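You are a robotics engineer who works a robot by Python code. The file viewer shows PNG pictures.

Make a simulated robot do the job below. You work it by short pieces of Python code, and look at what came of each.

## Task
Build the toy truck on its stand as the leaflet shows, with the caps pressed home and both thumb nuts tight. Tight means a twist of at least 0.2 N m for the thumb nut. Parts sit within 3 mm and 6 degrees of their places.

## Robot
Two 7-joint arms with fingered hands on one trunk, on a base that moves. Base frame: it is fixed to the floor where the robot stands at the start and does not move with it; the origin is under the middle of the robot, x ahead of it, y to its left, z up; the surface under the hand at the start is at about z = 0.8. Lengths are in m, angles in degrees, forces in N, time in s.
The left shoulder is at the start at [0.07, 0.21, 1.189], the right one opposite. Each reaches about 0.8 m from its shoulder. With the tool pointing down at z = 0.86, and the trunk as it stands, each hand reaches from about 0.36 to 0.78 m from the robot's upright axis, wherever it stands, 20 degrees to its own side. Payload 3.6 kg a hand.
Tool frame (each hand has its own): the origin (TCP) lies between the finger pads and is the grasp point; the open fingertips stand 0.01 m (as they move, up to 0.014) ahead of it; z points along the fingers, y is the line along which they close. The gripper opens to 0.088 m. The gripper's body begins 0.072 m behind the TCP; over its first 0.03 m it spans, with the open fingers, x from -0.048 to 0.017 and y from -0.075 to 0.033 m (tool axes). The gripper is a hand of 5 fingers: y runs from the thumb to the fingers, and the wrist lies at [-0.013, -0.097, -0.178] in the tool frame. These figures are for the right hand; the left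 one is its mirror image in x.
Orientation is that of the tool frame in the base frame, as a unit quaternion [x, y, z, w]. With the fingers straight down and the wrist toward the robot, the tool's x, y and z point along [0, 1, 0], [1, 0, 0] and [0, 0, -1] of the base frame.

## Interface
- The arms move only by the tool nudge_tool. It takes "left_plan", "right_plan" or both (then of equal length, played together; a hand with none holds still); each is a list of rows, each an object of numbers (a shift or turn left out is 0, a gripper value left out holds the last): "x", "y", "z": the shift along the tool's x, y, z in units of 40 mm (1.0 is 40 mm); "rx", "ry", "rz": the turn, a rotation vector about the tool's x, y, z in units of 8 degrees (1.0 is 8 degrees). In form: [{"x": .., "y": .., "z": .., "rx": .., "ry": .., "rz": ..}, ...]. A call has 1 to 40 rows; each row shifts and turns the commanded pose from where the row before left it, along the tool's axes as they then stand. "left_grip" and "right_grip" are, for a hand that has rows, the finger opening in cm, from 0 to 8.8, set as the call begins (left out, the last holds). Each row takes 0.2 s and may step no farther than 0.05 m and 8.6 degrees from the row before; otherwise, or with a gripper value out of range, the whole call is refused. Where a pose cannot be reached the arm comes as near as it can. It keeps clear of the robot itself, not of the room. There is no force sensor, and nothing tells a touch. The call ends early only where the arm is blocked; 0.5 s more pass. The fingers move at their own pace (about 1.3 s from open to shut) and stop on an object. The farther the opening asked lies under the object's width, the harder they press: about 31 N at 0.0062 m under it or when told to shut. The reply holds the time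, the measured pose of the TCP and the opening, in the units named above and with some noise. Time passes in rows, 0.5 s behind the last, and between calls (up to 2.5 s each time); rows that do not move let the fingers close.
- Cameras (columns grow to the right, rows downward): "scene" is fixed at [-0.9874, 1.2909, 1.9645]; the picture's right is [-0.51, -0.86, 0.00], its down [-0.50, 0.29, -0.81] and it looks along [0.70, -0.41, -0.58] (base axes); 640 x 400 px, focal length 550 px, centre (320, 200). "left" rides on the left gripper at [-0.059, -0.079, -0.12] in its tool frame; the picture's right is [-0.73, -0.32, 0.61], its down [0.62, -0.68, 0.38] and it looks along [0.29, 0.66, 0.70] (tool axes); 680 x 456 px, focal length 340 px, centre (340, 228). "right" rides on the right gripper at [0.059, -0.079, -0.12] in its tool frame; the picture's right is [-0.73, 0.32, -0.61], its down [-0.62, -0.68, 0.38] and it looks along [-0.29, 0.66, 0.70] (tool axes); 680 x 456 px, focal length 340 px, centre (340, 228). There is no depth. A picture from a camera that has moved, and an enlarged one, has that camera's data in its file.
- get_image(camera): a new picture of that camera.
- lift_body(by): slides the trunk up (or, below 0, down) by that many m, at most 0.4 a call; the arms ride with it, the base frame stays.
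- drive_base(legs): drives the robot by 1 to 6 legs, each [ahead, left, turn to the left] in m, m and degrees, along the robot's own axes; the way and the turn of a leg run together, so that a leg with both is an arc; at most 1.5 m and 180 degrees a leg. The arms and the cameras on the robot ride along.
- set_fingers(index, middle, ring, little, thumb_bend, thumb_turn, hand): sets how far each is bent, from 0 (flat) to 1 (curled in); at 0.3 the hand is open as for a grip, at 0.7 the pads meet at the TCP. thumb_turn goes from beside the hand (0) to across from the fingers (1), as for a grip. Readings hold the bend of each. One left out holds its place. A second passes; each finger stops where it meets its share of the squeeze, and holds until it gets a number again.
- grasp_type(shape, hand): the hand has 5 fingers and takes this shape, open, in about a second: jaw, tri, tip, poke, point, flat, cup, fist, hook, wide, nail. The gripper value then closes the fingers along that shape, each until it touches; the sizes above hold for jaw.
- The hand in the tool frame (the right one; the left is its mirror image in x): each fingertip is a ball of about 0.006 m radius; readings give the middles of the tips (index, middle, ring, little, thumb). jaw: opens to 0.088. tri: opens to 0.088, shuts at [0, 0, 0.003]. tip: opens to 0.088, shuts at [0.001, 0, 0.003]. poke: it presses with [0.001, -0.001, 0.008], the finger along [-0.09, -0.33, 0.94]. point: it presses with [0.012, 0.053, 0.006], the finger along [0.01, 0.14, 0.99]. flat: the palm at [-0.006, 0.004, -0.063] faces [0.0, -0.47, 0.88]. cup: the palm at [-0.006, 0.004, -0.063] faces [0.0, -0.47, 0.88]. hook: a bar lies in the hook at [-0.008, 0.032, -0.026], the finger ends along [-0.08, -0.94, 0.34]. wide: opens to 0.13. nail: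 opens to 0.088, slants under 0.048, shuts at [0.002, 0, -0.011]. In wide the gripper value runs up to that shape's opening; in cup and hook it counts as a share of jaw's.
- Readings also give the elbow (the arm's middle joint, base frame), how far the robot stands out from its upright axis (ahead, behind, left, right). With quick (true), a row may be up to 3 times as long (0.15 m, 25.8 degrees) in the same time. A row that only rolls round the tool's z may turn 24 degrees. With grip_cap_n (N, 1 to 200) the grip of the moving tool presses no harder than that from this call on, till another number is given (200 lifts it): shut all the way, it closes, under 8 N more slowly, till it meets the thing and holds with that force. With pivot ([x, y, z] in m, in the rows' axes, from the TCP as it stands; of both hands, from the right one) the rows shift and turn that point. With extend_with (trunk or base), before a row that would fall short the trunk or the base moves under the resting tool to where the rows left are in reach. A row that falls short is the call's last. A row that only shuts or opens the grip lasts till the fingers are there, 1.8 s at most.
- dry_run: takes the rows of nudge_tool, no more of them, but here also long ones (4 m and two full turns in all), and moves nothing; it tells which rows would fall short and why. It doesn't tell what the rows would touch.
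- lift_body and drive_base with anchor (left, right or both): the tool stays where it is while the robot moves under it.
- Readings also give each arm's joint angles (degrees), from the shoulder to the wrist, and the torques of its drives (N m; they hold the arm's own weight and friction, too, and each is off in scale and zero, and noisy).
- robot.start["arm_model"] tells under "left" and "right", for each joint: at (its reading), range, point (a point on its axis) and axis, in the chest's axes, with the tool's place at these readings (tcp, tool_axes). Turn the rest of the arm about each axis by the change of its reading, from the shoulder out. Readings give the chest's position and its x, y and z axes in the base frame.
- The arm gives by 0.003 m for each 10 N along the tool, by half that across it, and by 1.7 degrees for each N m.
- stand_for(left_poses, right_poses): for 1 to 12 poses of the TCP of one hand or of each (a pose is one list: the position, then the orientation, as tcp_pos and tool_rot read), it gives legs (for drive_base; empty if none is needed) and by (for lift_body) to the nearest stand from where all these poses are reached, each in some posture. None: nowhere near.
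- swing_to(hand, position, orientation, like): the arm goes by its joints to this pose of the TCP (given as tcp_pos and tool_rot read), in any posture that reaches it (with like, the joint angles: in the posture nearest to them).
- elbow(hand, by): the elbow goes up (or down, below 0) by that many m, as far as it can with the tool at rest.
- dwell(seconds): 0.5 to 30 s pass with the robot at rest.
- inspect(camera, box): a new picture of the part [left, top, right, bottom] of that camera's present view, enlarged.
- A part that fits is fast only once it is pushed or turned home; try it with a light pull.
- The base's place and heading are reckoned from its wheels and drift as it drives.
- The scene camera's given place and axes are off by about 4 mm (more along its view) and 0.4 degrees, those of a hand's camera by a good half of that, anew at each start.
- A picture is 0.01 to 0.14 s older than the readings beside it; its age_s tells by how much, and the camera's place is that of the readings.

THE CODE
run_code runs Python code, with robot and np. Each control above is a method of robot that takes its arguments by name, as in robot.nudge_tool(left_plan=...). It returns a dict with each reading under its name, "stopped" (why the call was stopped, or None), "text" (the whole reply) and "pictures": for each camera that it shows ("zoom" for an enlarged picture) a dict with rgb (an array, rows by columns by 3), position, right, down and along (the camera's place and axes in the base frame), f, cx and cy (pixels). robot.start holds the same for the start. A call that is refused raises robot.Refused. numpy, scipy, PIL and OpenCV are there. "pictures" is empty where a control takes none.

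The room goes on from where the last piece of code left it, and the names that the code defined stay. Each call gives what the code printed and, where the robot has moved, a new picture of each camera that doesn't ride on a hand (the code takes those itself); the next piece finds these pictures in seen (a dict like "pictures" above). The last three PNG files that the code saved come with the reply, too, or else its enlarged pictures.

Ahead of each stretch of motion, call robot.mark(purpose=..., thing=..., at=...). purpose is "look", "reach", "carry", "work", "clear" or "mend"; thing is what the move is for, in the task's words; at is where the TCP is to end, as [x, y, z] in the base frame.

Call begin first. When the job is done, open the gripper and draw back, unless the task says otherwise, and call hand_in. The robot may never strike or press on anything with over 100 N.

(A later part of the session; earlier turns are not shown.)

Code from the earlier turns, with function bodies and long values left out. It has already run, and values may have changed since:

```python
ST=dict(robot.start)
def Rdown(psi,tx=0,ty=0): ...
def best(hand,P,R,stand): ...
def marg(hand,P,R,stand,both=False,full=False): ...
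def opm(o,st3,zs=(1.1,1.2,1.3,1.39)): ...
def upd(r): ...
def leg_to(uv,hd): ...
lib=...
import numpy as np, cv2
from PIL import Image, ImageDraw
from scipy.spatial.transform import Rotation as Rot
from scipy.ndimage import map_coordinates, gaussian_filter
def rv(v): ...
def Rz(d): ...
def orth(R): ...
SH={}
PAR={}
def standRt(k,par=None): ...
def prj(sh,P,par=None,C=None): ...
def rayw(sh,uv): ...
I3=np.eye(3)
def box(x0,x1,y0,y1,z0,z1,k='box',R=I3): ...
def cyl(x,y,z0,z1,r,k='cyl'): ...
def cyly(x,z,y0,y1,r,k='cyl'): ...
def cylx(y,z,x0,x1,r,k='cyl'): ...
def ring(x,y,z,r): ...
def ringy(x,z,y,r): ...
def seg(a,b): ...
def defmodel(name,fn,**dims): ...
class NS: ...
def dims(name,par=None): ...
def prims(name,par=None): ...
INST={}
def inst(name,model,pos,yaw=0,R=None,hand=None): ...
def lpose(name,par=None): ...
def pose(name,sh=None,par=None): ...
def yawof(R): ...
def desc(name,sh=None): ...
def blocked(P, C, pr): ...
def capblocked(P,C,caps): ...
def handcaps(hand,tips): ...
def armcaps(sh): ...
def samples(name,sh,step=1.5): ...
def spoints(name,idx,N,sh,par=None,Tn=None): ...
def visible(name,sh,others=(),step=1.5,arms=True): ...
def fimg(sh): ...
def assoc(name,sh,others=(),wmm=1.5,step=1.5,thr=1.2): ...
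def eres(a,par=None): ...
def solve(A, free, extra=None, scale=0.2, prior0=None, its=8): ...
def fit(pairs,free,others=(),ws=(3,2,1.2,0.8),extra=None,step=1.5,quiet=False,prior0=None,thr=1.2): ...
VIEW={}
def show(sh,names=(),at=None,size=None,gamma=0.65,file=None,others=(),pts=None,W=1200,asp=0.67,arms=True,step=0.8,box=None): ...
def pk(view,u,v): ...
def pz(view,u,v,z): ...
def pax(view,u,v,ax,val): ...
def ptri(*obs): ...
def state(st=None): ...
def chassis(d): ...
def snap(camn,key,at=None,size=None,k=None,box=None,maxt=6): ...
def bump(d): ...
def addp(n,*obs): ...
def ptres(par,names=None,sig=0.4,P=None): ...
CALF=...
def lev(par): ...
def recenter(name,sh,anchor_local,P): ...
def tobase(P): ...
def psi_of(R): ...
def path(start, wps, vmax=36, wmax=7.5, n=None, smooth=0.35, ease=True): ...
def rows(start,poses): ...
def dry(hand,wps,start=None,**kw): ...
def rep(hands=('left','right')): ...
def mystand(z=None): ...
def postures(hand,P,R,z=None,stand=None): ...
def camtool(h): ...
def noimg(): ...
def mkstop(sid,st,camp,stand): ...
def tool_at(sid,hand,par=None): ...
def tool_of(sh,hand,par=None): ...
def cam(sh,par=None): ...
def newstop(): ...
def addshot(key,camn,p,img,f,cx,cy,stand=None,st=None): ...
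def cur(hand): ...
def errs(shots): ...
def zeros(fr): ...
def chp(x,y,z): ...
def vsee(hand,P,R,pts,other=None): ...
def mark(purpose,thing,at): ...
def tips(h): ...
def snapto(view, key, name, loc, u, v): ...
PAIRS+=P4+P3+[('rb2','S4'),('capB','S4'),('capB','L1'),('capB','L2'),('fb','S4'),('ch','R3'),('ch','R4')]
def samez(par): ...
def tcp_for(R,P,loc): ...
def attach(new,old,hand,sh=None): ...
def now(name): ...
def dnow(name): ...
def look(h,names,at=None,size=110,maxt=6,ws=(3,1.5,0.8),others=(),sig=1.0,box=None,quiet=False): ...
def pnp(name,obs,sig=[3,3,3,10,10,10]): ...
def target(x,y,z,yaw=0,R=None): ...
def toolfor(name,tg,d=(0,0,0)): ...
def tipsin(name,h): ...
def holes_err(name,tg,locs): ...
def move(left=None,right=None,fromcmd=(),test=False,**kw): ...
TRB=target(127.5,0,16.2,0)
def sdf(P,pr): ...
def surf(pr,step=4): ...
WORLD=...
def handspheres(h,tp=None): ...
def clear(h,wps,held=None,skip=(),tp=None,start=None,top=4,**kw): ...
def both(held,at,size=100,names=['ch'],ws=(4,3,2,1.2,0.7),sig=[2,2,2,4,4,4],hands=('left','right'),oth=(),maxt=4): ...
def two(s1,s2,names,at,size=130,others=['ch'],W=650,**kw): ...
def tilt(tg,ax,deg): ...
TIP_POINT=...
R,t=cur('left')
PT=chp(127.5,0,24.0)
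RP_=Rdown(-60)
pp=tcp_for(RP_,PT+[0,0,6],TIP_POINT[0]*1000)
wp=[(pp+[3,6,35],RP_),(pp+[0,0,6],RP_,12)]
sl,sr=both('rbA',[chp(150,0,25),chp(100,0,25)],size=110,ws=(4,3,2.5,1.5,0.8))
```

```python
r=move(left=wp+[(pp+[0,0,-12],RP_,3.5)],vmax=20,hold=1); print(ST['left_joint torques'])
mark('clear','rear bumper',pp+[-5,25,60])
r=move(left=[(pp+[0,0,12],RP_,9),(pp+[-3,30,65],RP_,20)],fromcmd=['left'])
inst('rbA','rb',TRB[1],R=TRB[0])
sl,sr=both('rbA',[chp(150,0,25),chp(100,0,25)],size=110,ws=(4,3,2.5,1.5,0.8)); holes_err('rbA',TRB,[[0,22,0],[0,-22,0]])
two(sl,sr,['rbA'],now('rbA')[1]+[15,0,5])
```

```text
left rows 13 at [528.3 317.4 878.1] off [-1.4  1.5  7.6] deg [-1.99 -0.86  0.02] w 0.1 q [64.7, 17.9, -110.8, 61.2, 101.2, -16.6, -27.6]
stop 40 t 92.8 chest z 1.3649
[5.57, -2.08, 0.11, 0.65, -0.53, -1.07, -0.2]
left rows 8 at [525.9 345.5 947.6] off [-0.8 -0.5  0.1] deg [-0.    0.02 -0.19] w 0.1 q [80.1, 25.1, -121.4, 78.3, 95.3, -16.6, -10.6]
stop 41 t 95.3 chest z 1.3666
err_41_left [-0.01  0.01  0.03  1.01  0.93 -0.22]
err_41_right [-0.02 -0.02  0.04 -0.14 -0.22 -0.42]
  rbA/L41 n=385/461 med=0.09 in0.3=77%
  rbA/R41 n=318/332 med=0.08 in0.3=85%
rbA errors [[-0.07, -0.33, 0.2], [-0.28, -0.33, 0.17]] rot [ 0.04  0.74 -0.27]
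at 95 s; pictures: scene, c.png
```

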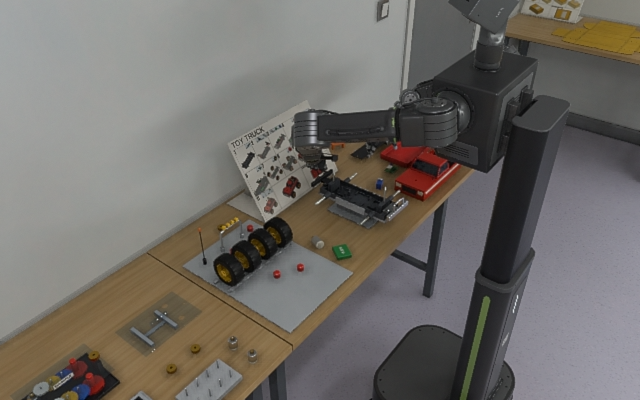

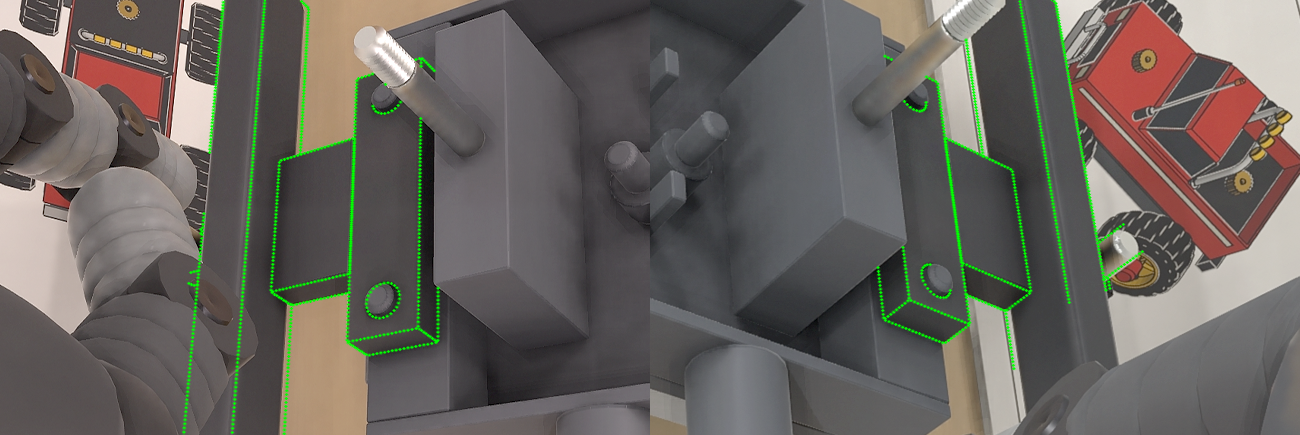

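```python
snap('scene','S41',at=[370,480,812],size=150,maxt=2); snap('right','R41m',box=[200,0,330,80],maxt=1); snap('right','R41s',at=[445,81,815],size=70,maxt=2)
for o in('bat','mot','servo'): PAR['pose_'+o][:3]+=[0.8,4.5,0]; PAR['pose_'+o][2]=803.1
GP=[p for p in PAIRS if p[0] in('ch','deck','clamp','nut1','capA','capB','fb','rb2') and not p[1].endswith('_')]+[('ch',s) for s in('L17','L34','L39','L28','R17','R34')]+[('fb','L12'),('capB','L12'),('rb4','L12'),('rb4','L30'),('rb4','L8'),('fb','L8'),('capB','L8')]
gobjs=['ch','rb2','rb4','fb','capA','capB','deck','clamp','nut1']
fr={'pose_'+o:[5,5,5,0,0,2] for o in gobjs}; fr['pose_capA']=fr['pose_capB']=fr['pose_nut1']=[5,5,5,0,0,0]
fr.update(CALF); fr.update(errs([s for o,s in GP])); fr.update({'shape_chassis':0.3})
def samez(par): return np.array([par['pose_rb4'][2]-par['pose_fb'][2],par['pose_rb4'][2]-par['pose_rb2'][2],par['pose_fb'][2]-par['pose_capA'][2],par['pose_fb'][2]-par['pose_capB'][2],par['pose_nut1'][2]-par['pose_clamp'][2]])/0.2
SZ=(samez,{'pose_rb4','pose_rb2','pose_fb','pose_capA','pose_capB','pose_nut1','pose_clamp'})
old=PAR['pose_ch'].copy()
A,sd=fit(GP,fr,ws=(1.0,0.7),prior0=zeros(fr),extra=[SZ],quiet=True,others={'L17':['fbh'],'L34':['rbh'],'R34':['rbh'],'L39':['rbA'],'L28':['fbA']})
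for k in fr:
    if k.startswith(('cal','stand')): print(k,PAR[k].round(2),sd[k].round(2))
print('err rms',np.sqrt(np.mean([PAR[k][3:]**2 for k in fr if k.startswith('err')],0)))
for o in gobjs: print(desc(o))
for o in('fbA','rbA'): PAR['pose_'+o][:3]+=(PAR['pose_ch']-old)[:3]
for s in('R41','L41'): fit([('ch',s)],errs([s]),ws=(1.5,.7),prior0=zeros(errs([s])),others=['rbA'],quiet=True)
show('S41',['bat','mot'],W=900); two('R41m','R41s',['mot','servo'],None,others=[])
```

```text
cal_scene [-0.17 -0.07  0.29 -8.28  0.28 -3.56] [0.02 0.03 0.02 0.91 0.95 0.82]
cal_left [ 0.06 -0.05 -0.22  1.32 -0.92  3.35] [0.03 0.02 0.03 0.61 0.4  0.66]
cal_right [ 0.16  0.07 -0.02 -2.16 -0.14 -0.47] [0.03 0.02 0.03 0.63 0.48 0.69]
stand0 [-0.77  3.82 -0.12] [0.45 0.43 0.03]
err rms [0.3915 0.4041 0.4157]
ch: [418.79 262.43 852.5 ]  rx 0.00 ry 0.00 yaw -0.00
rb2: [343.99 670.6  805.03]  rx 0.00 ry 0.00 yaw 176.55
rb4: [335.37 685.02 804.92]  rx 0.00 ry 0.00 yaw 162.53
fb: [376.63 756.02 804.84]  rx 0.00 ry 0.00 yaw 105.68
capA: [385.01 621.36 804.86]  rx 0.00 ry 0.00 yaw 0.00
capB: [422.45 687.86 804.79]  rx 0.00 ry 0.00 yaw 0.00
deck: [ 623.82 -137.94  810.73]  rx 0.00 ry 0.00 yaw 90.00
clamp: [738.16 -55.79 802.  ]  rx 0.00 ry 0.00 yaw 55.43
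nut1: [768.9   20.68 801.99]  rx 0.00 ry 0.00 yaw 0.00
at 95 s; pictures: S41.png, c.png
```

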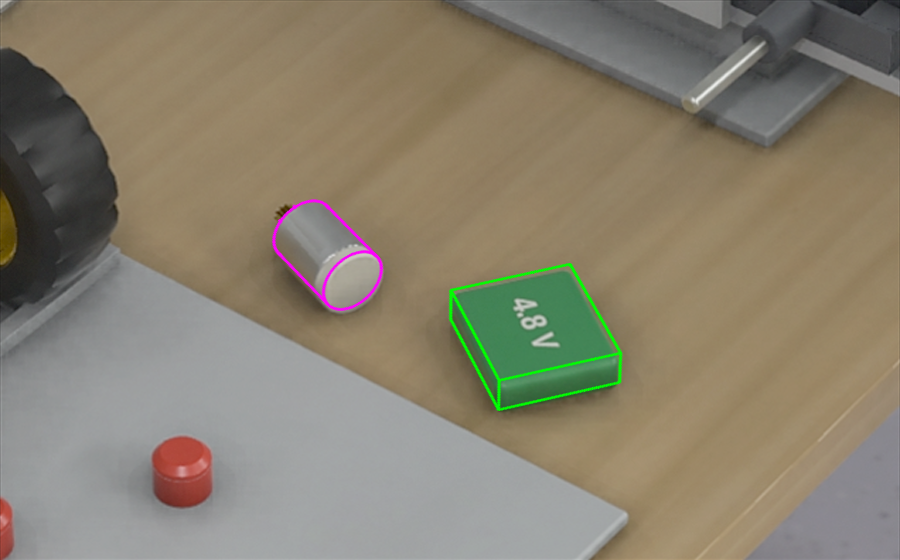

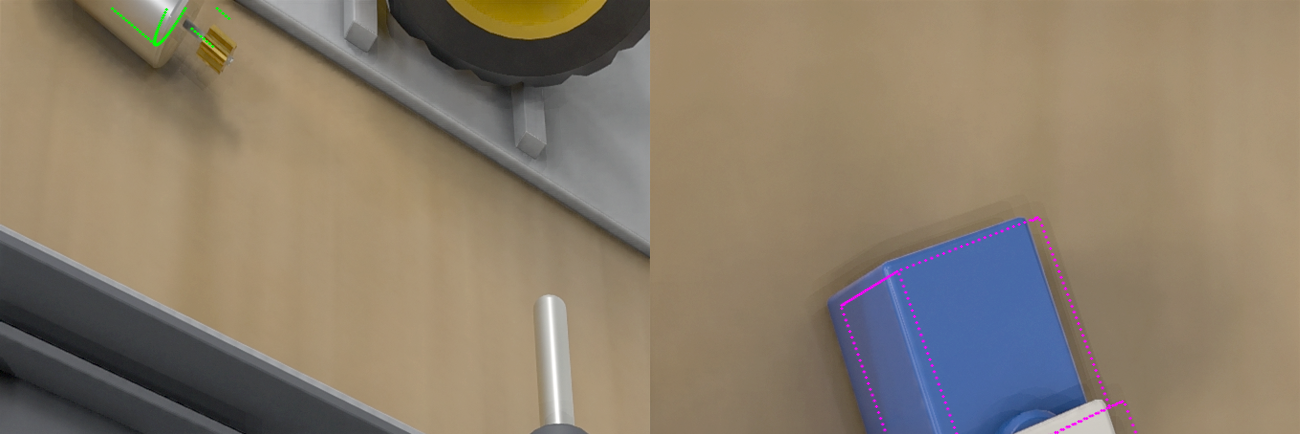

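```python
def balls(sh,h,idx=(0,1,4),W=430,size=50,center=None,rad=6):
    R,t=tool_of(sh,h); P=(np.array(SH[sh]['tips'][h])*1000)[list(idx)]@R.T+t
    a=show(sh,[],at=P.mean(0) if center is None else center,size=size,W=W,asp=1,file=False); _,x0,y0,k=VIEW[sh]; C=cam(sh)[1]
    for p in P:
        d=(p-C)/np.linalg.norm(p-C); e1=np.cross(d,[0,0,1]); e1/=np.linalg.norm(e1); e2=np.cross(d,e1); an=np.linspace(0,6.28,40)
        for u,v in (prj(sh,p+rad*(np.outer(np.cos(an),e1)+np.outer(np.sin(an),e2)))-[x0,y0])*k: cv2.circle(a,(int(u),int(v)),1,(0,255,0),-1)
    return a[:W,:W] if len(a)>=W else np.vstack([a,np.zeros((W-len(a),W,3),np.uint8)])
ims=[balls('L12','left',(0,1),size=45),balls('L5','left',(0,),size=35),balls('L12','left',(4,),size=35),balls('R34','left',size=60),balls('S5','left',(0,),size=35),balls('S5','left',(4,),size=35)]
Image.fromarray(np.vstack([np.hstack(ims[:3]),np.hstack(ims[3:])])).save('c.png')
```

```text
at 95 s; pictures: c.png
```

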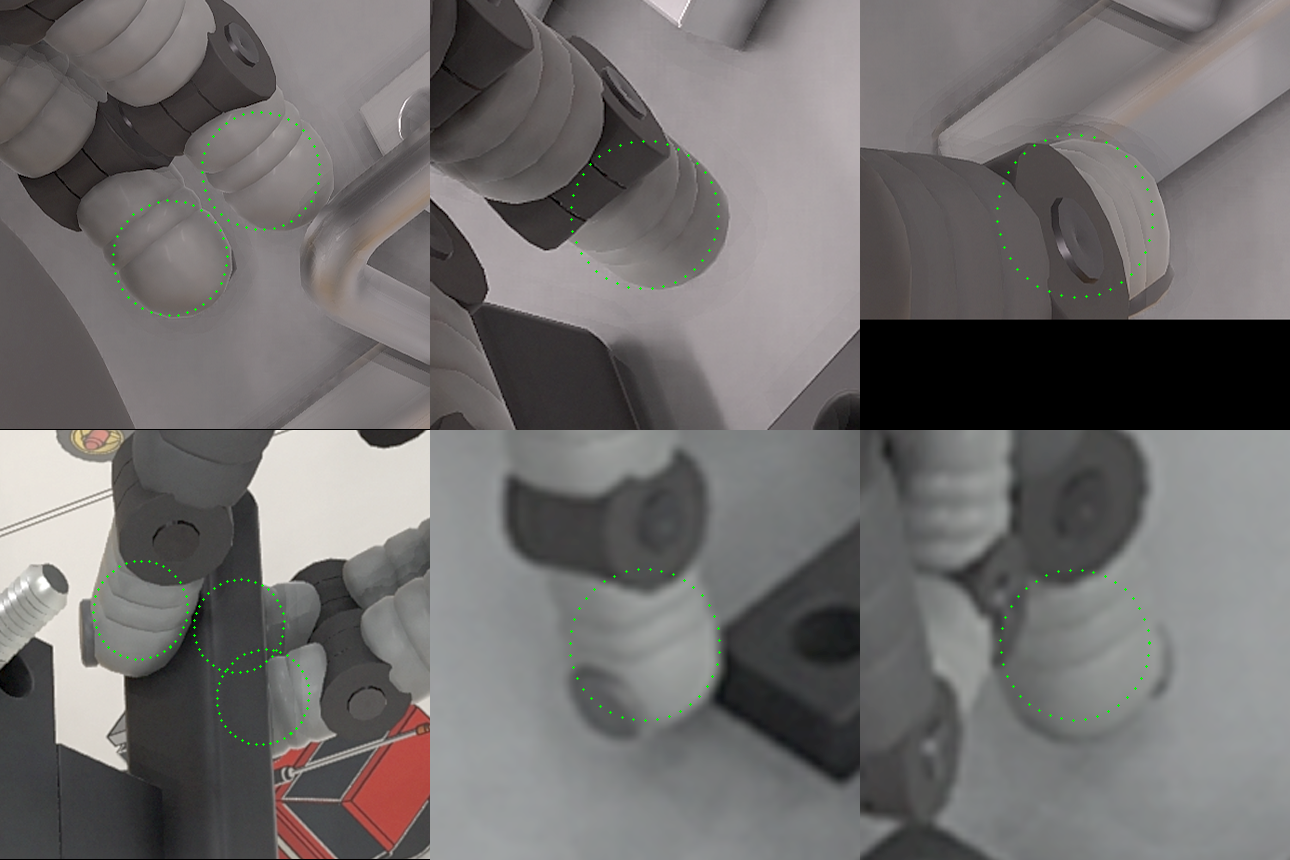

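```python
GAUGE=(lambda par: np.array([(par['pose_ch'][2]-853.7)/0.05]),{'pose_ch'})
old=PAR['pose_ch'].copy(); del fr['shape_chassis']
sd=solve(A,fr,[SZ,GAUGE],scale=0.15,prior0=zeros(fr))
for k in fr:
    if k.startswith(('cal','stand')): print(k,PAR[k].round(2))
for o in gobjs: print(desc(o))
for o in('fbA','rbA'): PAR['pose_'+o][:3]+=(PAR['pose_ch']-old)[:3]
for s in('R41','L41'): fit([('ch',s)],errs([s]),ws=(1.5,.7),prior0=zeros(errs([s])),others=['rbA'],quiet=True)
ZT=PAR['pose_nut1'][2]; ZM=PAR['pose_fb'][2]
for o in('bat','mot','servo'): PAR['pose_'+o][2]=ZT
defmodel('mot',lambda d:[cyly(0,d.r,-d.l,d.l,d.r),cyly(0,d.r,-d.l-d.p1,-d.l-d.p0,d.pr,'side')],r=14,l=18.5,p0=5,p1=11,pr=4)
fit([('bat','S41'),('bat','S0g')],{'pose_bat':[3,3,0,0,0,3],'shape_bat':[2,2,1]},ws=(3,2,1.2,0.8)); print(desc('bat'),PAR['shape_bat'])
fit([('mot','S41'),('mot','S0g'),('mot','R41m')],{'pose_mot':[3,3,0,0,0,3],'shape_mot':[1,1,0,0,1]},ws=(4,3,2,1.2,0.8)); print(desc('mot'),PAR['shape_mot'])
fit([('servo','S0h'),('servo','R41s'),('servo','L0e')],{'pose_servo':[3,3,0,0,0,3],'shape_servo':1.5},ws=(3,2,1.2,0.8)); print(desc('servo'),PAR['shape_servo'])
show('S0g',['bat','mot'],W=900); two('R41m','R41s',['mot','servo'],None,others=[])
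```

```text
cal_scene [-0.17 -0.07  0.29 -8.3  -0.65 -4.29]
cal_left [ 0.07 -0.05 -0.22  0.62 -1.31  2.57]
cal_right [ 0.16  0.07 -0.03 -1.47 -0.65 -1.29]
stand0 [-0.79  3.85 -0.12]
ch: [418.78 262.48 853.7 ]  rx 0.00 ry 0.00 yaw -0.00
rb2: [344.06 670.57 806.1 ]  rx 0.00 ry 0.00 yaw 176.55
rb4: [335.43 684.96 805.99]  rx 0.00 ry 0.00 yaw 162.52
fb: [376.7  756.   805.94]  rx 0.00 ry 0.00 yaw 105.68
capA: [385.08 621.32 805.94]  rx 0.00 ry 0.00 yaw 0.00
capB: [422.52 687.83 805.88]  rx 0.00 ry 0.00 yaw 0.00
deck: [ 623.84 -137.92  811.91]  rx 0.00 ry 0.00 yaw 90.00
clamp: [738.2  -55.77 803.18]  rx 0.00 ry 0.00 yaw 55.43
nut1: [768.94  20.71 803.16]  rx 0.00 ry 0.00 yaw 0.00
  bat/S41 n=225/225 med=0.16 in0.3=67%
  bat/S0g n=221/225 med=0.10 in0.3=72%
bat: [328.33 482.5  803.16]  rx 0.00 ry 0.00 yaw 55.61 [23.3682 26.6506 14.5432]
  mot/S41 n=135/136 med=0.15 in0.3=77%
  mot/S0g n=133/136 med=0.11 in0.3=95%
  mot/R41m n=17/40 med=0.32 in0.3=47%
mot: [414.99 497.6  803.16]  rx 0.00 ry 0.00 yaw 69.78 [13.7332 18.0434  5.     11.      4.1992]
  servo/S0h n=169/197 med=0.18 in0.3=66%
  servo/R41s n=173/188 med=0.04 in0.3=90%
  servo/L0e n=109/115 med=0.08 in0.3=83%
servo: [443.06  82.85 803.16]  rx 0.00 ry 0.00 yaw 21.93 [ 9.9198 19.8164 19.9317 10.1287 -8.8899  2.9526 25.6942 30.221 ]
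at 95 s; pictures: S0g.png, c.png
```

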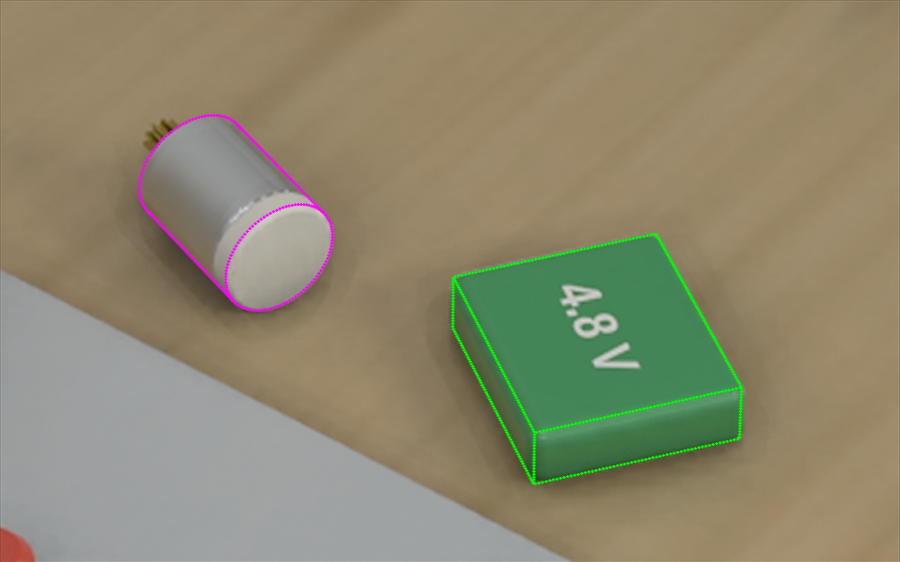

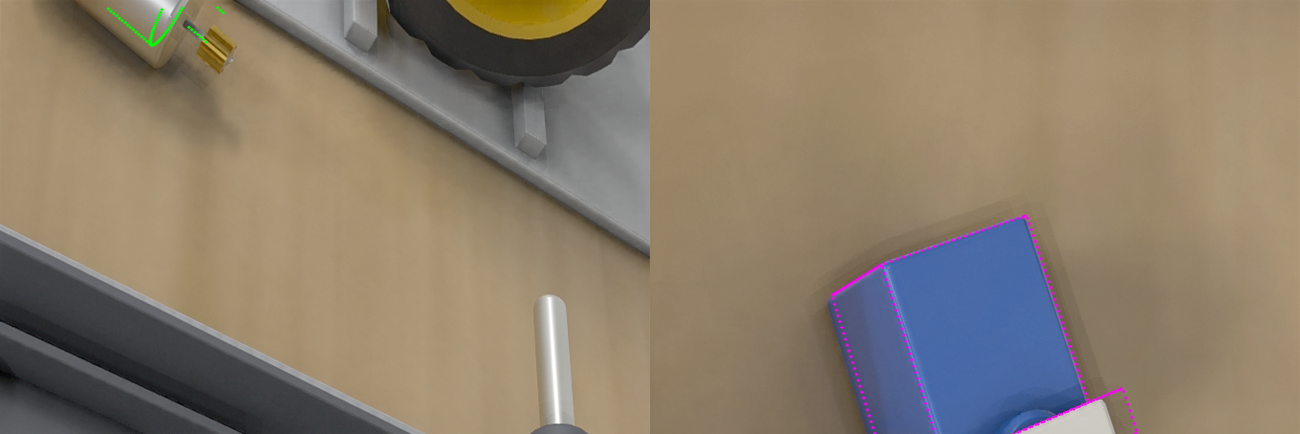

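```python
show('R41m',[],W=1000,box=[150,0,500,230],gamma=0.7); show('S0g',[],W=1000,box=[60,50,300,240],gamma=0.7); show('R41s',[],W=900,gamma=0.7)
```

```text
at 95 s; pictures: R41m.png, S0g.png, R41s.png
```

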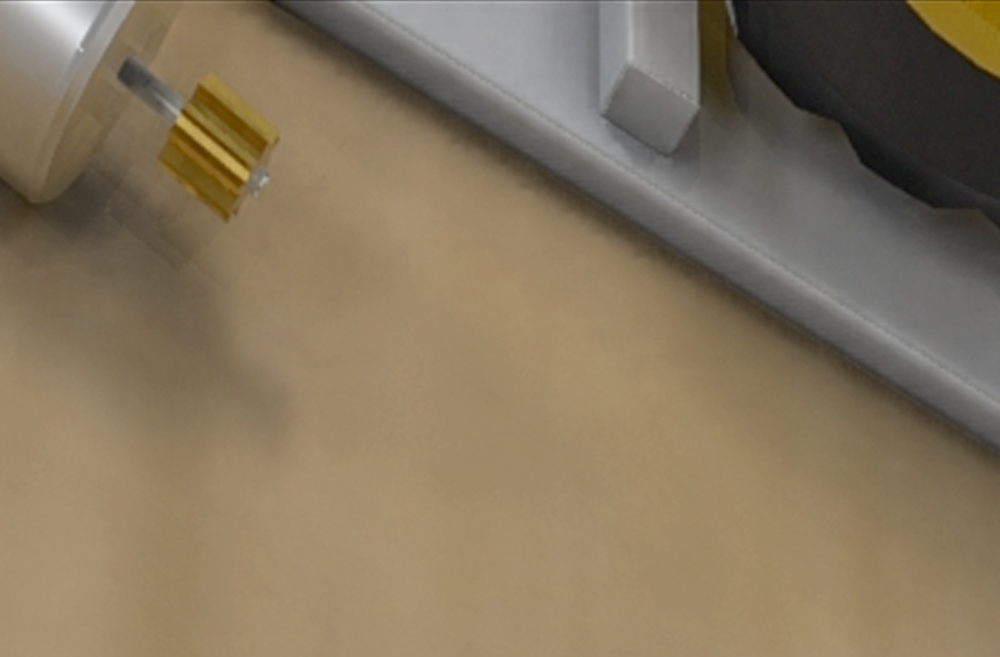

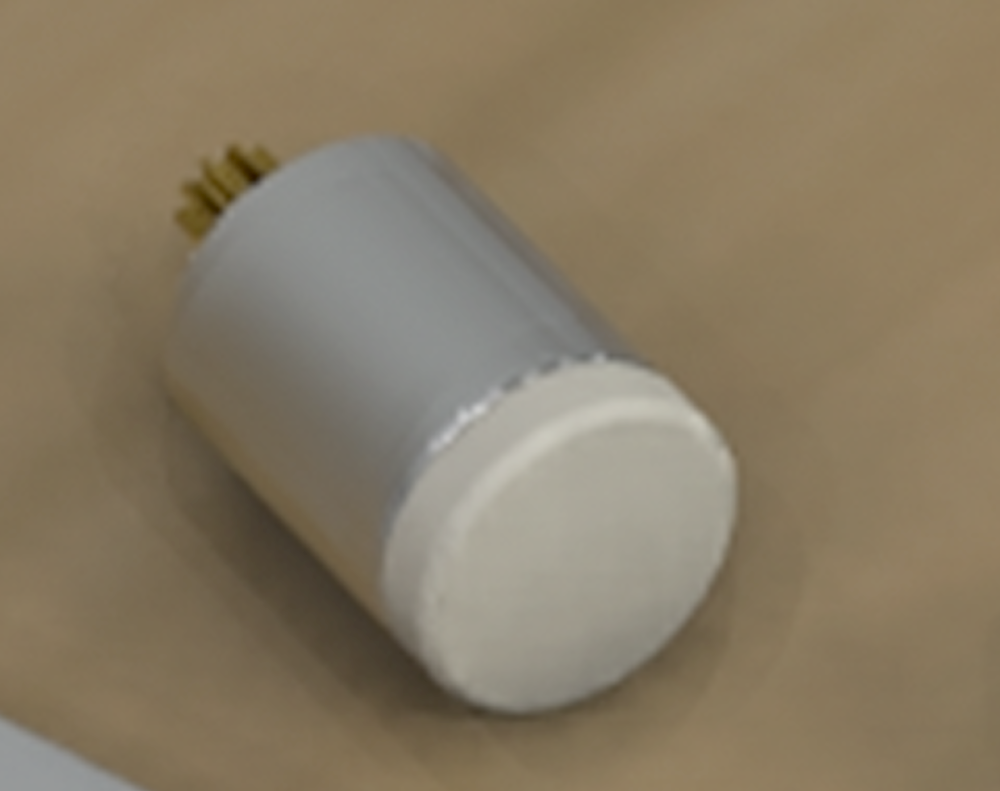

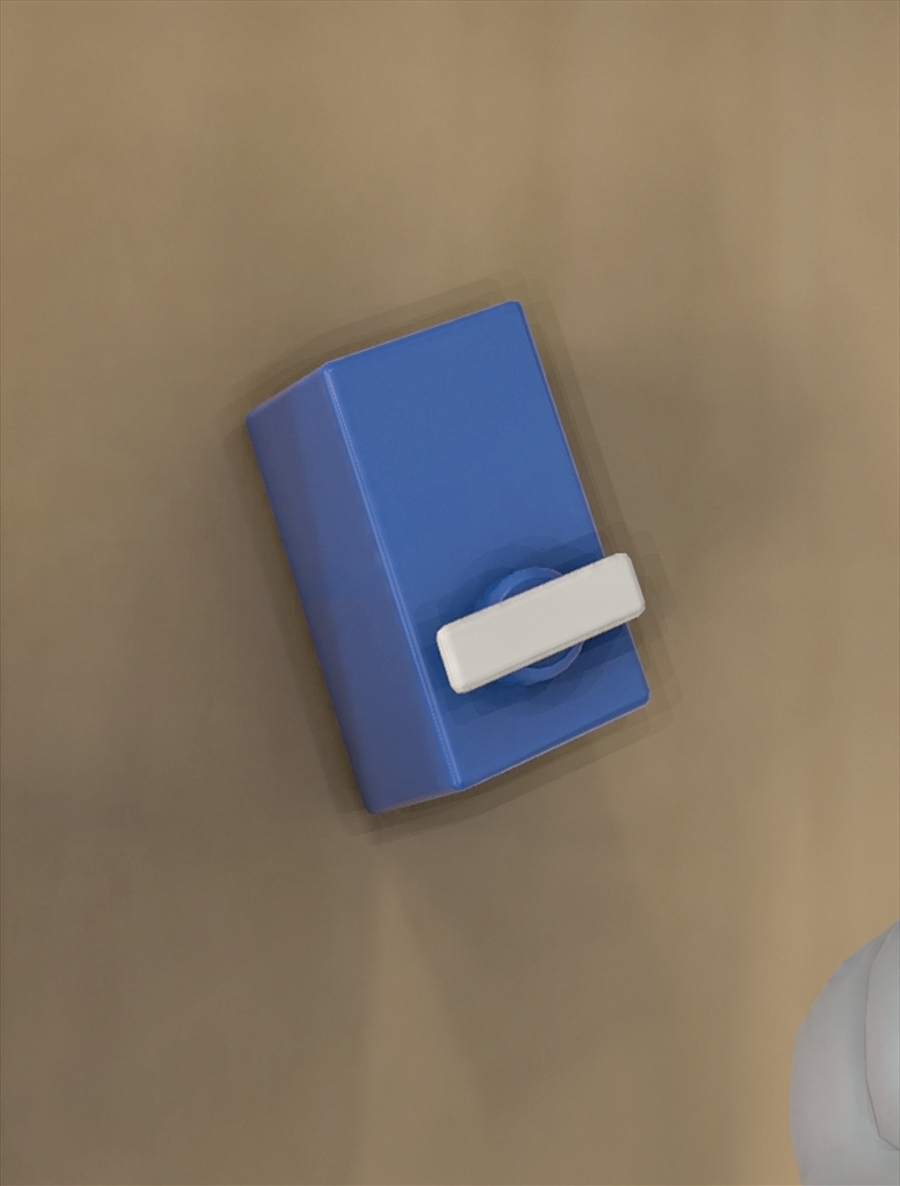

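```python
def vbot(view,top,bot,ztop):
    P=pz(view,*top,ztop); t,d=rayw(*pk(view,*bot)); s=np.dot(P[:2]-t[:2],d[:2])/np.dot(d[:2],d[:2]); return P.round(1),(t+s*d).round(1)
print(vbot('R41s',(325,365),(246,420),823.1),vbot('R41s',(457,791),(368,816),823.1))
print(ptri(('R41m',260,178),('S0g',232,205)))
PAR['pose_servo'][2]=800.5; PAR['shape_servo'][:]=[10,20,22.6,9.3,-10,2.8,26.5,29]
fit([('servo','S0h'),('servo','R41s'),('servo','L0e')],{'pose_servo':[3,3,2,0,0,3],'shape_servo':1.},ws=(1.2,0.8)); print(desc('servo'),PAR['shape_servo'])
PAR['pose_mot'][:3]+=[1.3,-2.4,-2.2]; PAR['shape_mot'][:]=[14,18.5,6,12,5]
fit([('mot','S41'),('mot','S0g'),('mot','R41m')],{'pose_mot':[3,3,3,0,0,3],'shape_mot':[1,1,0,0,1]},ws=(2,1.2,0.8)); print(desc('mot'),PAR['shape_mot'])
two('R41m','R41s',['mot','servo'],None,others=[])
```

```text
(array([426.8,  97.6, 823.1]), array([427.1,  97.3, 799.3])) (array([441.4,  60.9, 823.1]), array([441.4,  60.8, 800.2]))
(array([447.1003, 483.8591, 813.1513]), [0.76, 0.76])
  servo/S0h n=199/199 med=0.09 in0.3=85%
  servo/R41s n=195/195 med=0.05 in0.3=94%
  servo/L0e n=114/114 med=0.06 in0.3=84%
servo: [443.06  82.78 800.44]  rx 0.00 ry 0.00 yaw 21.86 [ 9.9107 19.8568 22.6571  9.4992 -9.3177  3.4129 28.1919 28.3732]
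  mot/S41 n=137/138 med=0.15 in0.3=75%
  mot/S0g n=135/138 med=0.10 in0.3=91%
  mot/R41m n=39/52 med=0.08 in0.3=71%
mot: [417.1  494.96 800.26]  rx 0.00 ry 0.00 yaw 69.88 [13.7784 18.0764  6.     12.      4.7587]
at 95 s; pictures: c.png
```

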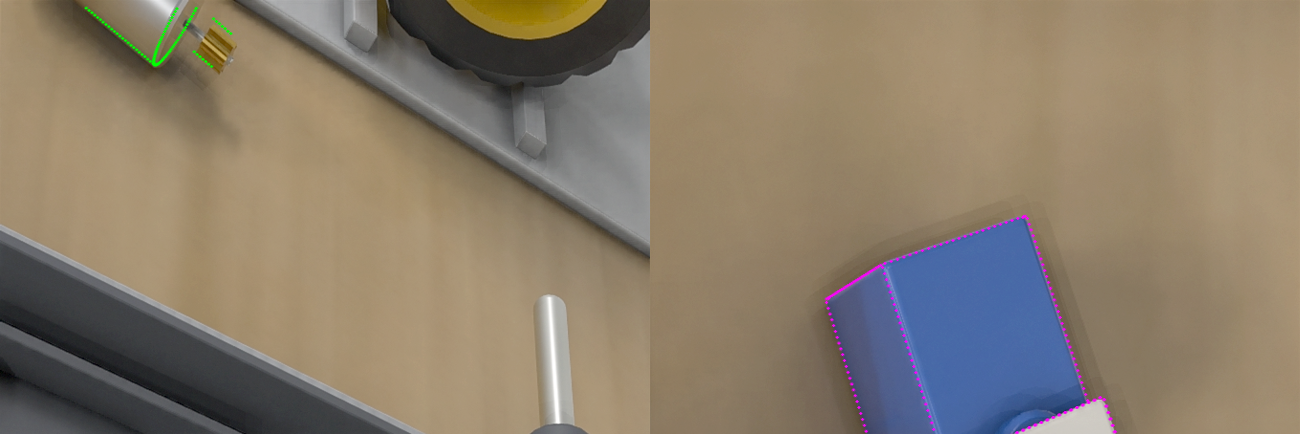

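```python
ZT=800.3
defmodel('table',lambda d:[box(208,830,-320,1500,770,800.3,'obox'),box(250,690,535,830,800,806,'obox'),box(828,900,-400,1500,0,2000,'obox')])
PAR['pose_bat'][:3]=[330.6,479.8,ZT]; fit([('bat','S41'),('bat','S0g')],{'pose_bat':[3,3,0,0,0,3],'shape_bat':[2,2,1]},ws=(2,1.2,0.8),quiet=True); print(desc('bat'),PAR['shape_bat'])
Rb,tb=pose('bat'); BP=Rdown(yawof(Rb)); gb=tcp_for(BP,tb+[0,0,8.5],[0,0,3.8]); mark('reach','battery',gb)
wp=[([450,420,940],Rdown(-20)),(gb+[0,0,60],BP)]; clear('left',wp,tp=TIP_POINT)
if move(left=wp+[(gb,BP)],test=True):
    r=move(left=wp)
    upd(robot.grasp_type(shape='tri',hand='left')); newstop(); tips('left')
    sl=look('left',['capA'],at=[tb+[0,0,10],PAR['pose_mot'][:3],PAR['pose_capA'][:3]],size=80,maxt=6)
    fit([('bat',sl),('bat','S41'),('mot',sl),('mot','S41'),('mot','R41m'),('capA',sl)],{'pose_bat':[3,3,0,0,0,3],'shape_bat':[2,2,1],'pose_mot':[1,1,0,0,0,2],'shape_mot':[.3,.5,1,1,.5],**errs([sl])},ws=(2,1.2,0.8),prior0=zeros(errs([sl]))); print(desc('bat'),PAR['shape_bat'],desc('mot'),PAR['shape_mot'])
    show(sl,['bat','mot','capA'],W=1000)
```

```text
bat: [330.22 479.83 800.3 ]  rx 0.00 ry 0.00 yaw 55.59 [23.4373 26.7175 14.5749]
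clear: hand-ch 37.3 @1/51 [-12.0, 54.0, -1.0]; hand-mot 47.9 @48/51 [-12.0, 54.0, -1.0]; hand-bat 60.2 @51/51 [-12.0, 54.0, -1.0]; hand-rbA 62.7 @1/51 [-12.0, 54.0, -1.0]
n=19 every row is in reach
left rows 17 at [329.9 479.5 872.9] off [-0.3 -0.3  0.3] deg [-0.09  0.05  0.28] w 0.1 q [-18.7, -2.5, -16.4, 110.0, -42.3, -80.3, 72.2]
stop 42 t 101.4 chest z 1.3658
left tips tool [[-7.4, 50.1, 2.0], [7.1, 43.9, 4.8], [21.2, -5.8, -47.6], [-1.5, -46.9, 1.8]] bend [0.3, 0.35, 0.96, 0.97, 0.33, 0.96]
err_43_left [0. 0. 0. 0. 0. 0.]
  bat/L43 n=161/195 med=0.04 in0.3=92%
  bat/S41 n=225/225 med=0.22 in0.3=66%
  mot/L43 n=129/143 med=0.06 in0.3=96%
  mot/S41 n=138/138 med=0.17 in0.3=64%
  mot/R41m n=50/55 med=0.19 in0.3=76%
bat: [330.15 479.85 800.3 ]  rx 0.00 ry 0.00 yaw 55.50 [23.5616 26.2868 14.7268] mot: [417.63 494.64 800.26]  rx 0.00 ry 0.00 yaw 69.92 [13.7784 18.4337  5.9992 11.9995  4.4515]
at 106 s; pictures: scene, L43.png
```

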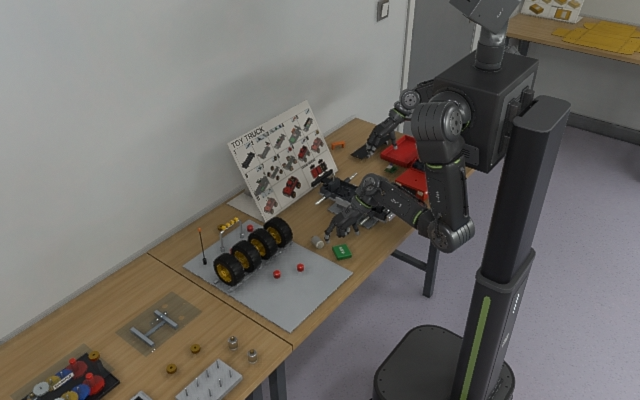

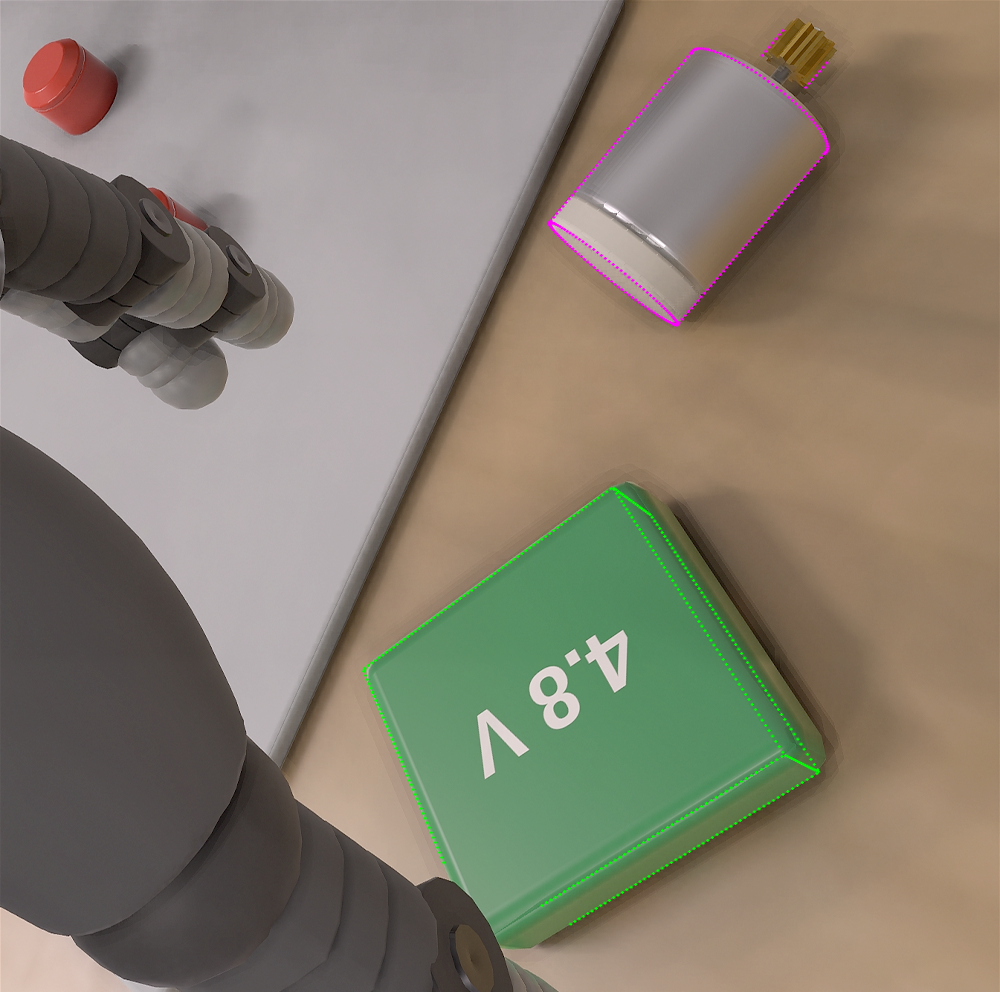

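```python
_samples=samples
def samples(name,sh,step=1.5):
    pr=prims(INST[name]['model']); 
    try: idx,N,Tn=_samples(name,sh,step); idx,N,Tn=[idx],[N],[Tn]
    except ValueError: idx,N,Tn=[],[],[]
    R,t=pose(name,sh); C=(cam(sh)[1]-t)@R
    for i,(k,c,h,Rp) in enumerate(pr):
        if not k.startswith('rbox'): continue
        r_=float(k[4:]); cl=(C-c)@Rp
        for a in range(3):
            b,e=(a+1)%3,(a+2)%3
            for s1 in(-1,1):
                for s2 in(-1,1):
                    p=np.array([s1*(h[b]-r_),s2*(h[e]-r_)]); d=cl[[b,e]]-p; L=np.linalg.norm(d)
                    for sg in(-1,1):
                        an=np.arctan2(d[1],d[0])+sg*np.arccos(min(1,r_/L)); n=np.array([np.cos(an),np.sin(an)])
                        if n[0]*s1>=0 and n[1]*s2>=0:
                            m_=max(2,int(2*(h[a]-r_)/step)); q=np.zeros((m_,3)); q[:,a]=((np.arange(m_)+.5)/m_*2-1)*(h[a]-r_); q[:,b],q[:,e]=p+r_*n
                            idx.append(np.full(m_,i)); N.append(q/h); Tn.append(np.tile(I3[a],(m_,1)))
    return np.concatenate(idx).astype(int),np.vstack(N),np.vstack(Tn)
def rbox(x0,x1,y0,y1,z0,z1,r): 
    e=0.3*r+0.1; return [box(x0,x1,y0,y1,z0,z1,'rbox%g'%r),box(x0+e,x1-e,y0+e,y1-e,z0+e,z1-e,'obox')]
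defmodel('bat',lambda d:rbox(-d.x,d.x,-d.y,d.y,0,d.z,3),x=24.5,y=28,z=15.5)
A,sd=fit([('bat',sl),('bat','S41'),('bat','S0g'),('mot',sl)],{'pose_bat':[3,3,0,0,0,3],'shape_bat':[2,2,1],**errs([sl])},ws=(2,1.2,0.8),prior0=zeros(errs([sl]))); print(desc('bat'),PAR['shape_bat'],sd)
two(sl,'S0g',['bat'],pose('bat')[1]+[0,0,8],size=110,others=[],W=550,asp=.85)
```

```text
bat/L43 n=113/115 med=0.03 in0.3=95%
  bat/S41 n=132/132 med=0.08 in0.3=96%
  bat/S0g n=132/132 med=0.05 in0.3=96%
  mot/L43 n=129/143 med=0.05 in0.3=89%
bat: [330.16 480.08 800.3 ]  rx 0.00 ry 0.00 yaw 55.44 [24.4544 28.3792 14.9666] {'pose_bat': array([0.0666, 0.0629, 0.    , 0.    , 0.    , 0.1425]), 'shape_bat': array([0.0505, 0.0709, 0.1245]), 'err_43_left': array([0.02  , 0.0198, 0.0197, 0.0783, 0.1244, 0.1912])}
at 106 s; pictures: c.png
```

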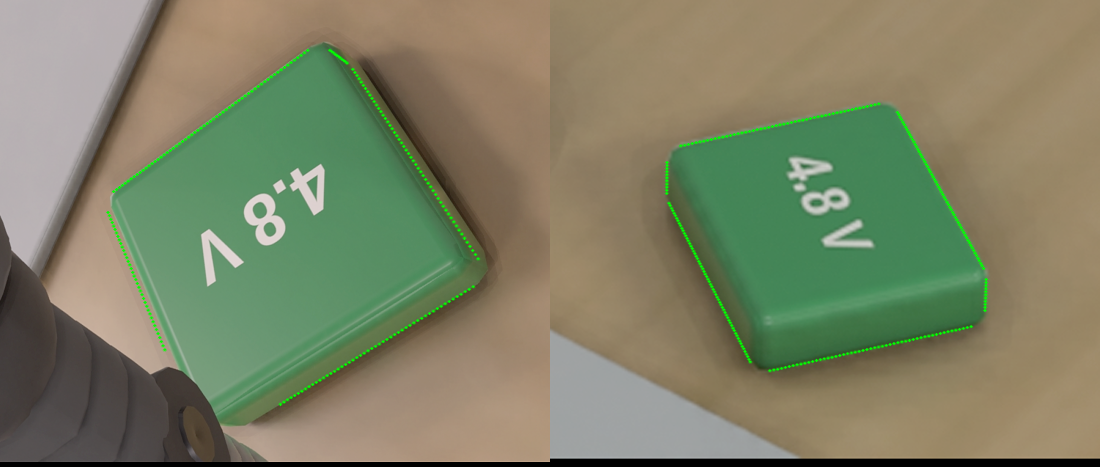

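```python
CHROMA={'bat','servo','clamp','cap','nut','body','pcb'}
def cimg(sh):
    s=SH[sh]
    if 'C' not in s:
        a=gaussian_filter(s['img'].astype(np.float32),(0.9,0.9,0)); a=a/(a.sum(2,keepdims=True)+12); s['C']=a*330+0.1*fimg(sh)
        for o in SH.values():
            if o is not s and 'C' in o and o.get('n',0)<s.get('n',0)-12: del o['C']
    return s['C']
exec(lib[lib.index('def assoc('):lib.index('def eres(')].replace('F=fimg(sh)',"F=cimg(sh) if INST[name]['model'] in CHROMA else fimg(sh)"))
A,sd=fit([('bat',sl),('bat','S41'),('bat','S0g'),('mot',sl)],{'pose_bat':[3,3,0,0,0,3],'shape_bat':[2,2,1],**errs([sl])},ws=(3,2,1.2,0.8),prior0=zeros(errs([sl]))); print(desc('bat'),PAR['shape_bat'],PAR['err_43_left'])
two(sl,'S0g',['bat'],pose('bat')[1]+[0,0,8],size=110,others=[],W=550,asp=.85)
```

```text
bat/L43 n=89/115 med=0.03 in0.3=89%
  bat/S41 n=132/132 med=0.07 in0.3=87%
  bat/S0g n=132/132 med=0.04 in0.3=98%
  mot/L43 n=128/143 med=0.08 in0.3=65%
bat: [330.27 479.84 800.3 ]  rx 0.00 ry 0.00 yaw 55.43 [24.494  28.0792 14.8629] [ 0.0002  0.0005 -0.001  -0.1193  0.1966  0.0724]
at 106 s; pictures: c.png
```

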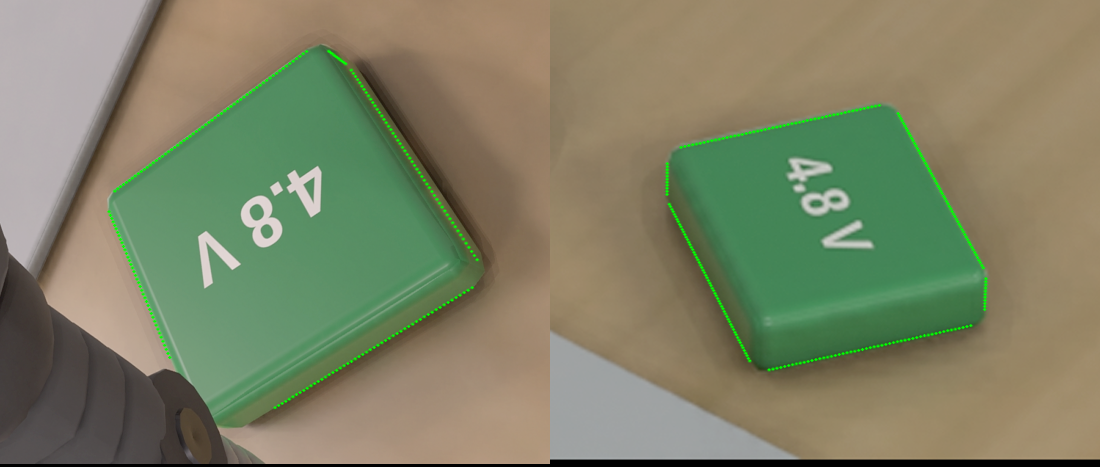

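```python
for rr in (2.5,3.5,4.5):
    defmodel('bat',lambda d,rr=rr:rbox(-d.x,d.x,-d.y,d.y,0,d.z,rr),x=25,y=29,z=15)
    A,sd=fit([('bat',sl),('bat','S41'),('bat','S0g')],{'pose_bat':[3,3,0,0,0,3],'shape_bat':[.5,.5,1]},ws=(1.5,1.0,0.6),quiet=True); print(rr,desc('bat'),PAR['shape_bat'],[np.abs(eres(a)).mean().round(2) for a in A])
defmodel('bat',lambda d:rbox(-d.x,d.x,-d.y,d.y,0,d.z,3.5),x=25,y=29,z=15)
fit([('bat',sl),('bat','S41'),('bat','S0g')],{'pose_bat':[3,3,0,0,0,3]},ws=(1.5,1.0,0.6)); print(desc('bat'))
two(sl,'S0g',['bat'],pose('bat')[1]+[0,0,8],size=100,others=[],W=700,asp=.9)
```

```text
2.5 bat: [330.8  479.47 800.3 ]  rx 0.00 ry 0.00 yaw 55.43 [24.3846 28.5941 14.6233] [np.float64(0.06), np.float64(0.36), np.float64(0.22)]
3.5 bat: [330.58 479.57 800.3 ]  rx 0.00 ry 0.00 yaw 55.41 [24.6991 28.9226 14.22  ] [np.float64(0.18), np.float64(0.23), np.float64(0.12)]
4.5 bat: [330.56 479.64 800.3 ]  rx 0.00 ry 0.00 yaw 55.40 [24.9737 29.1676 14.514 ] [np.float64(0.16), np.float64(0.18), np.float64(0.14)]
  bat/L43 n=116/117 med=0.24 in0.3=70%
  bat/S41 n=129/134 med=0.38 in0.3=49%
  bat/S0g n=123/134 med=0.15 in0.3=54%
bat: [330.82 479.89 800.3 ]  rx 0.00 ry 0.00 yaw 55.39
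at 106 s; pictures: c.png
```

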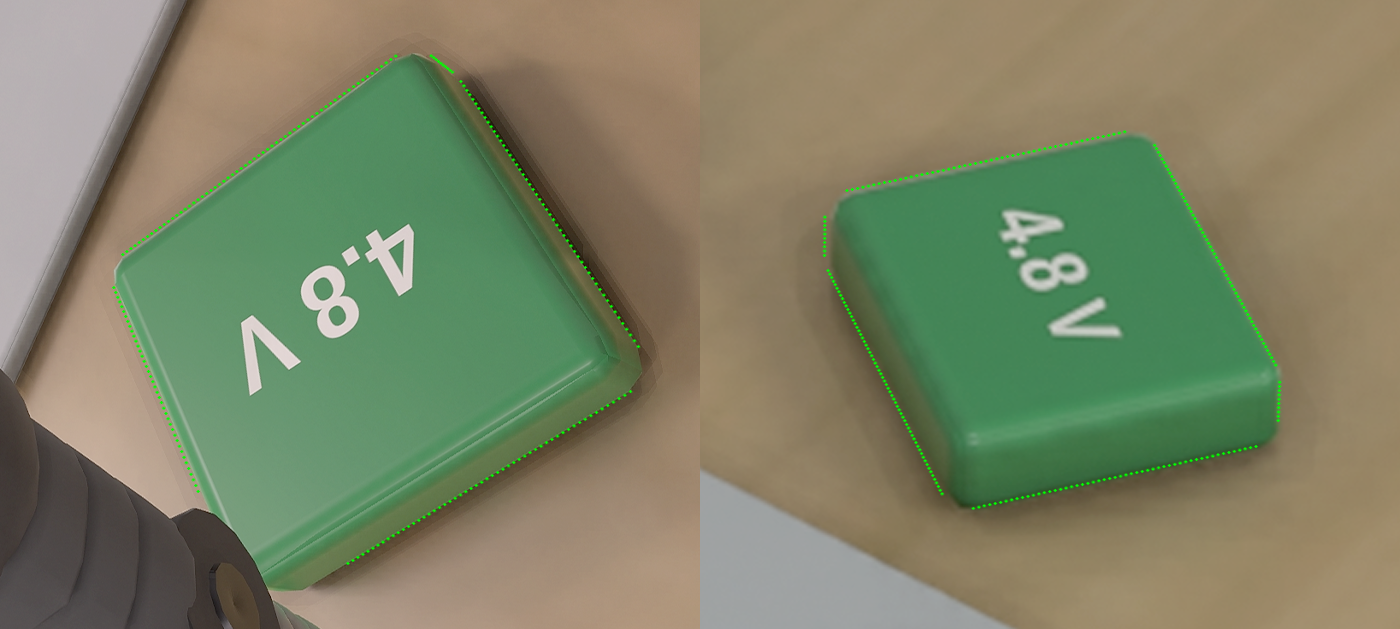

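```python
PAR['shape_bat'][:]=[24.8,28.95,14.4]; PAR['pose_bat'][:3]=[330.6,479.6,ZT]
Rb,tb=pose('bat'); BP=Rdown(yawof(Rb)); gb=tcp_for(BP,tb+[0,0,8.0],[0,0,3.6])
WORLD.remove('bat')
r=move(left=[(gb+[0,0,18],BP,16),(gb,BP,7)],lg=62)
r=move(left=[],lg=0,cap=20,n=0); tipsin('bat','left')
sl=look('left',['mot'],at=[tb+[0,0,10],PAR['pose_mot'][:3]],size=80,maxt=4)
inst('bat2','bat',tb,yawof(Rb)); fit([('bat2',sl)],{'pose_bat2':[2,2,.1,.3,.3,3]},ws=(2,1.2,0.7)); print(desc('bat2'))
attach('bath','bat2','left'); TBAT=target(-6,0,0)
mark('carry','battery',toolfor('bath',TBAT)[0])
wp=[toolfor('bath',(Rb,tb),[0,0,15])+(9,),([345,440,925],Rdown(35)),([405,300,935],Rdown(3)),toolfor('bath',TBAT,[0,0,22])+(14,)]; clear('left',wp,'bath'); move(left=wp+[toolfor('bath',TBAT)],test=True); clear('left',[toolfor('bath',TBAT,[0,0,2])],start=wp[-1][1::-1])
show(sl,['bat2','mot'],W=800)
```

```text
left rows 7 at [329.5 478.6 811.6] off [-1.1 -1.  -0.3] deg [-0.01  0.16  0.01] w 61.6 q [-16.3, -0.7, -17.2, 96.6, -42.4, -72.4, 81.0]
stop 44 t 109.7 chest z 1.365
left rows 1 at [329.8 478.6 811.4] off [ 0.2 -0.  -0.2] deg [-0.04  0.01 -0.01] w 41.1 q [-16.3, -0.7, -17.2, 96.6, -42.3, -72.4, 80.9]
stop 45 t 111.4 chest z 1.365
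left tips tool [[-6.7, 28.4, 3.1], [8.6, 29.2, 3.3], [21.1, -6.5, -50.3], [-0.5, -27.6, 3.0]] bend [0.5, 0.5, 0.99, 1.0, 0.54, 1.0]
tips in bat [[27.1, -6.6, 7.9], [27.9, 8.7, 7.8], [-28.9, -0.4, 8.2]]
  mot/L45 n=130/142 med=0.07 in0.3=90%
err_45_left [ 0.    0.    0.    0.89 -0.04  0.47]
  bat2/L45 n=58/61 med=0.04 in0.3=98%
bat2: [330.61 479.05 800.32]  rx 0.02 ry -0.14 yaw 55.39
clear: bath-table 1.2 @1/45 ; hand-table 3.3 @1/45 [9.0, 29.0, 3.0]; hand-ch 14.2 @45/45 [9.0, 29.0, 3.0]; bath-ch 14.3 @44/45 
n=16 every row is in reach
clear: hand-ch -1.6 @3/3 [9.0, 29.0, 3.0]; hand-table 57.3 @3/3 [9.0, 29.0, 3.0]; hand-fbA 73.3 @3/3 [-1.0, -35.0, -34.0]; hand-rbA 77.1 @3/3 [7.0, 43.0, -29.0]
at 111 s; pictures: scene, L45.png
```

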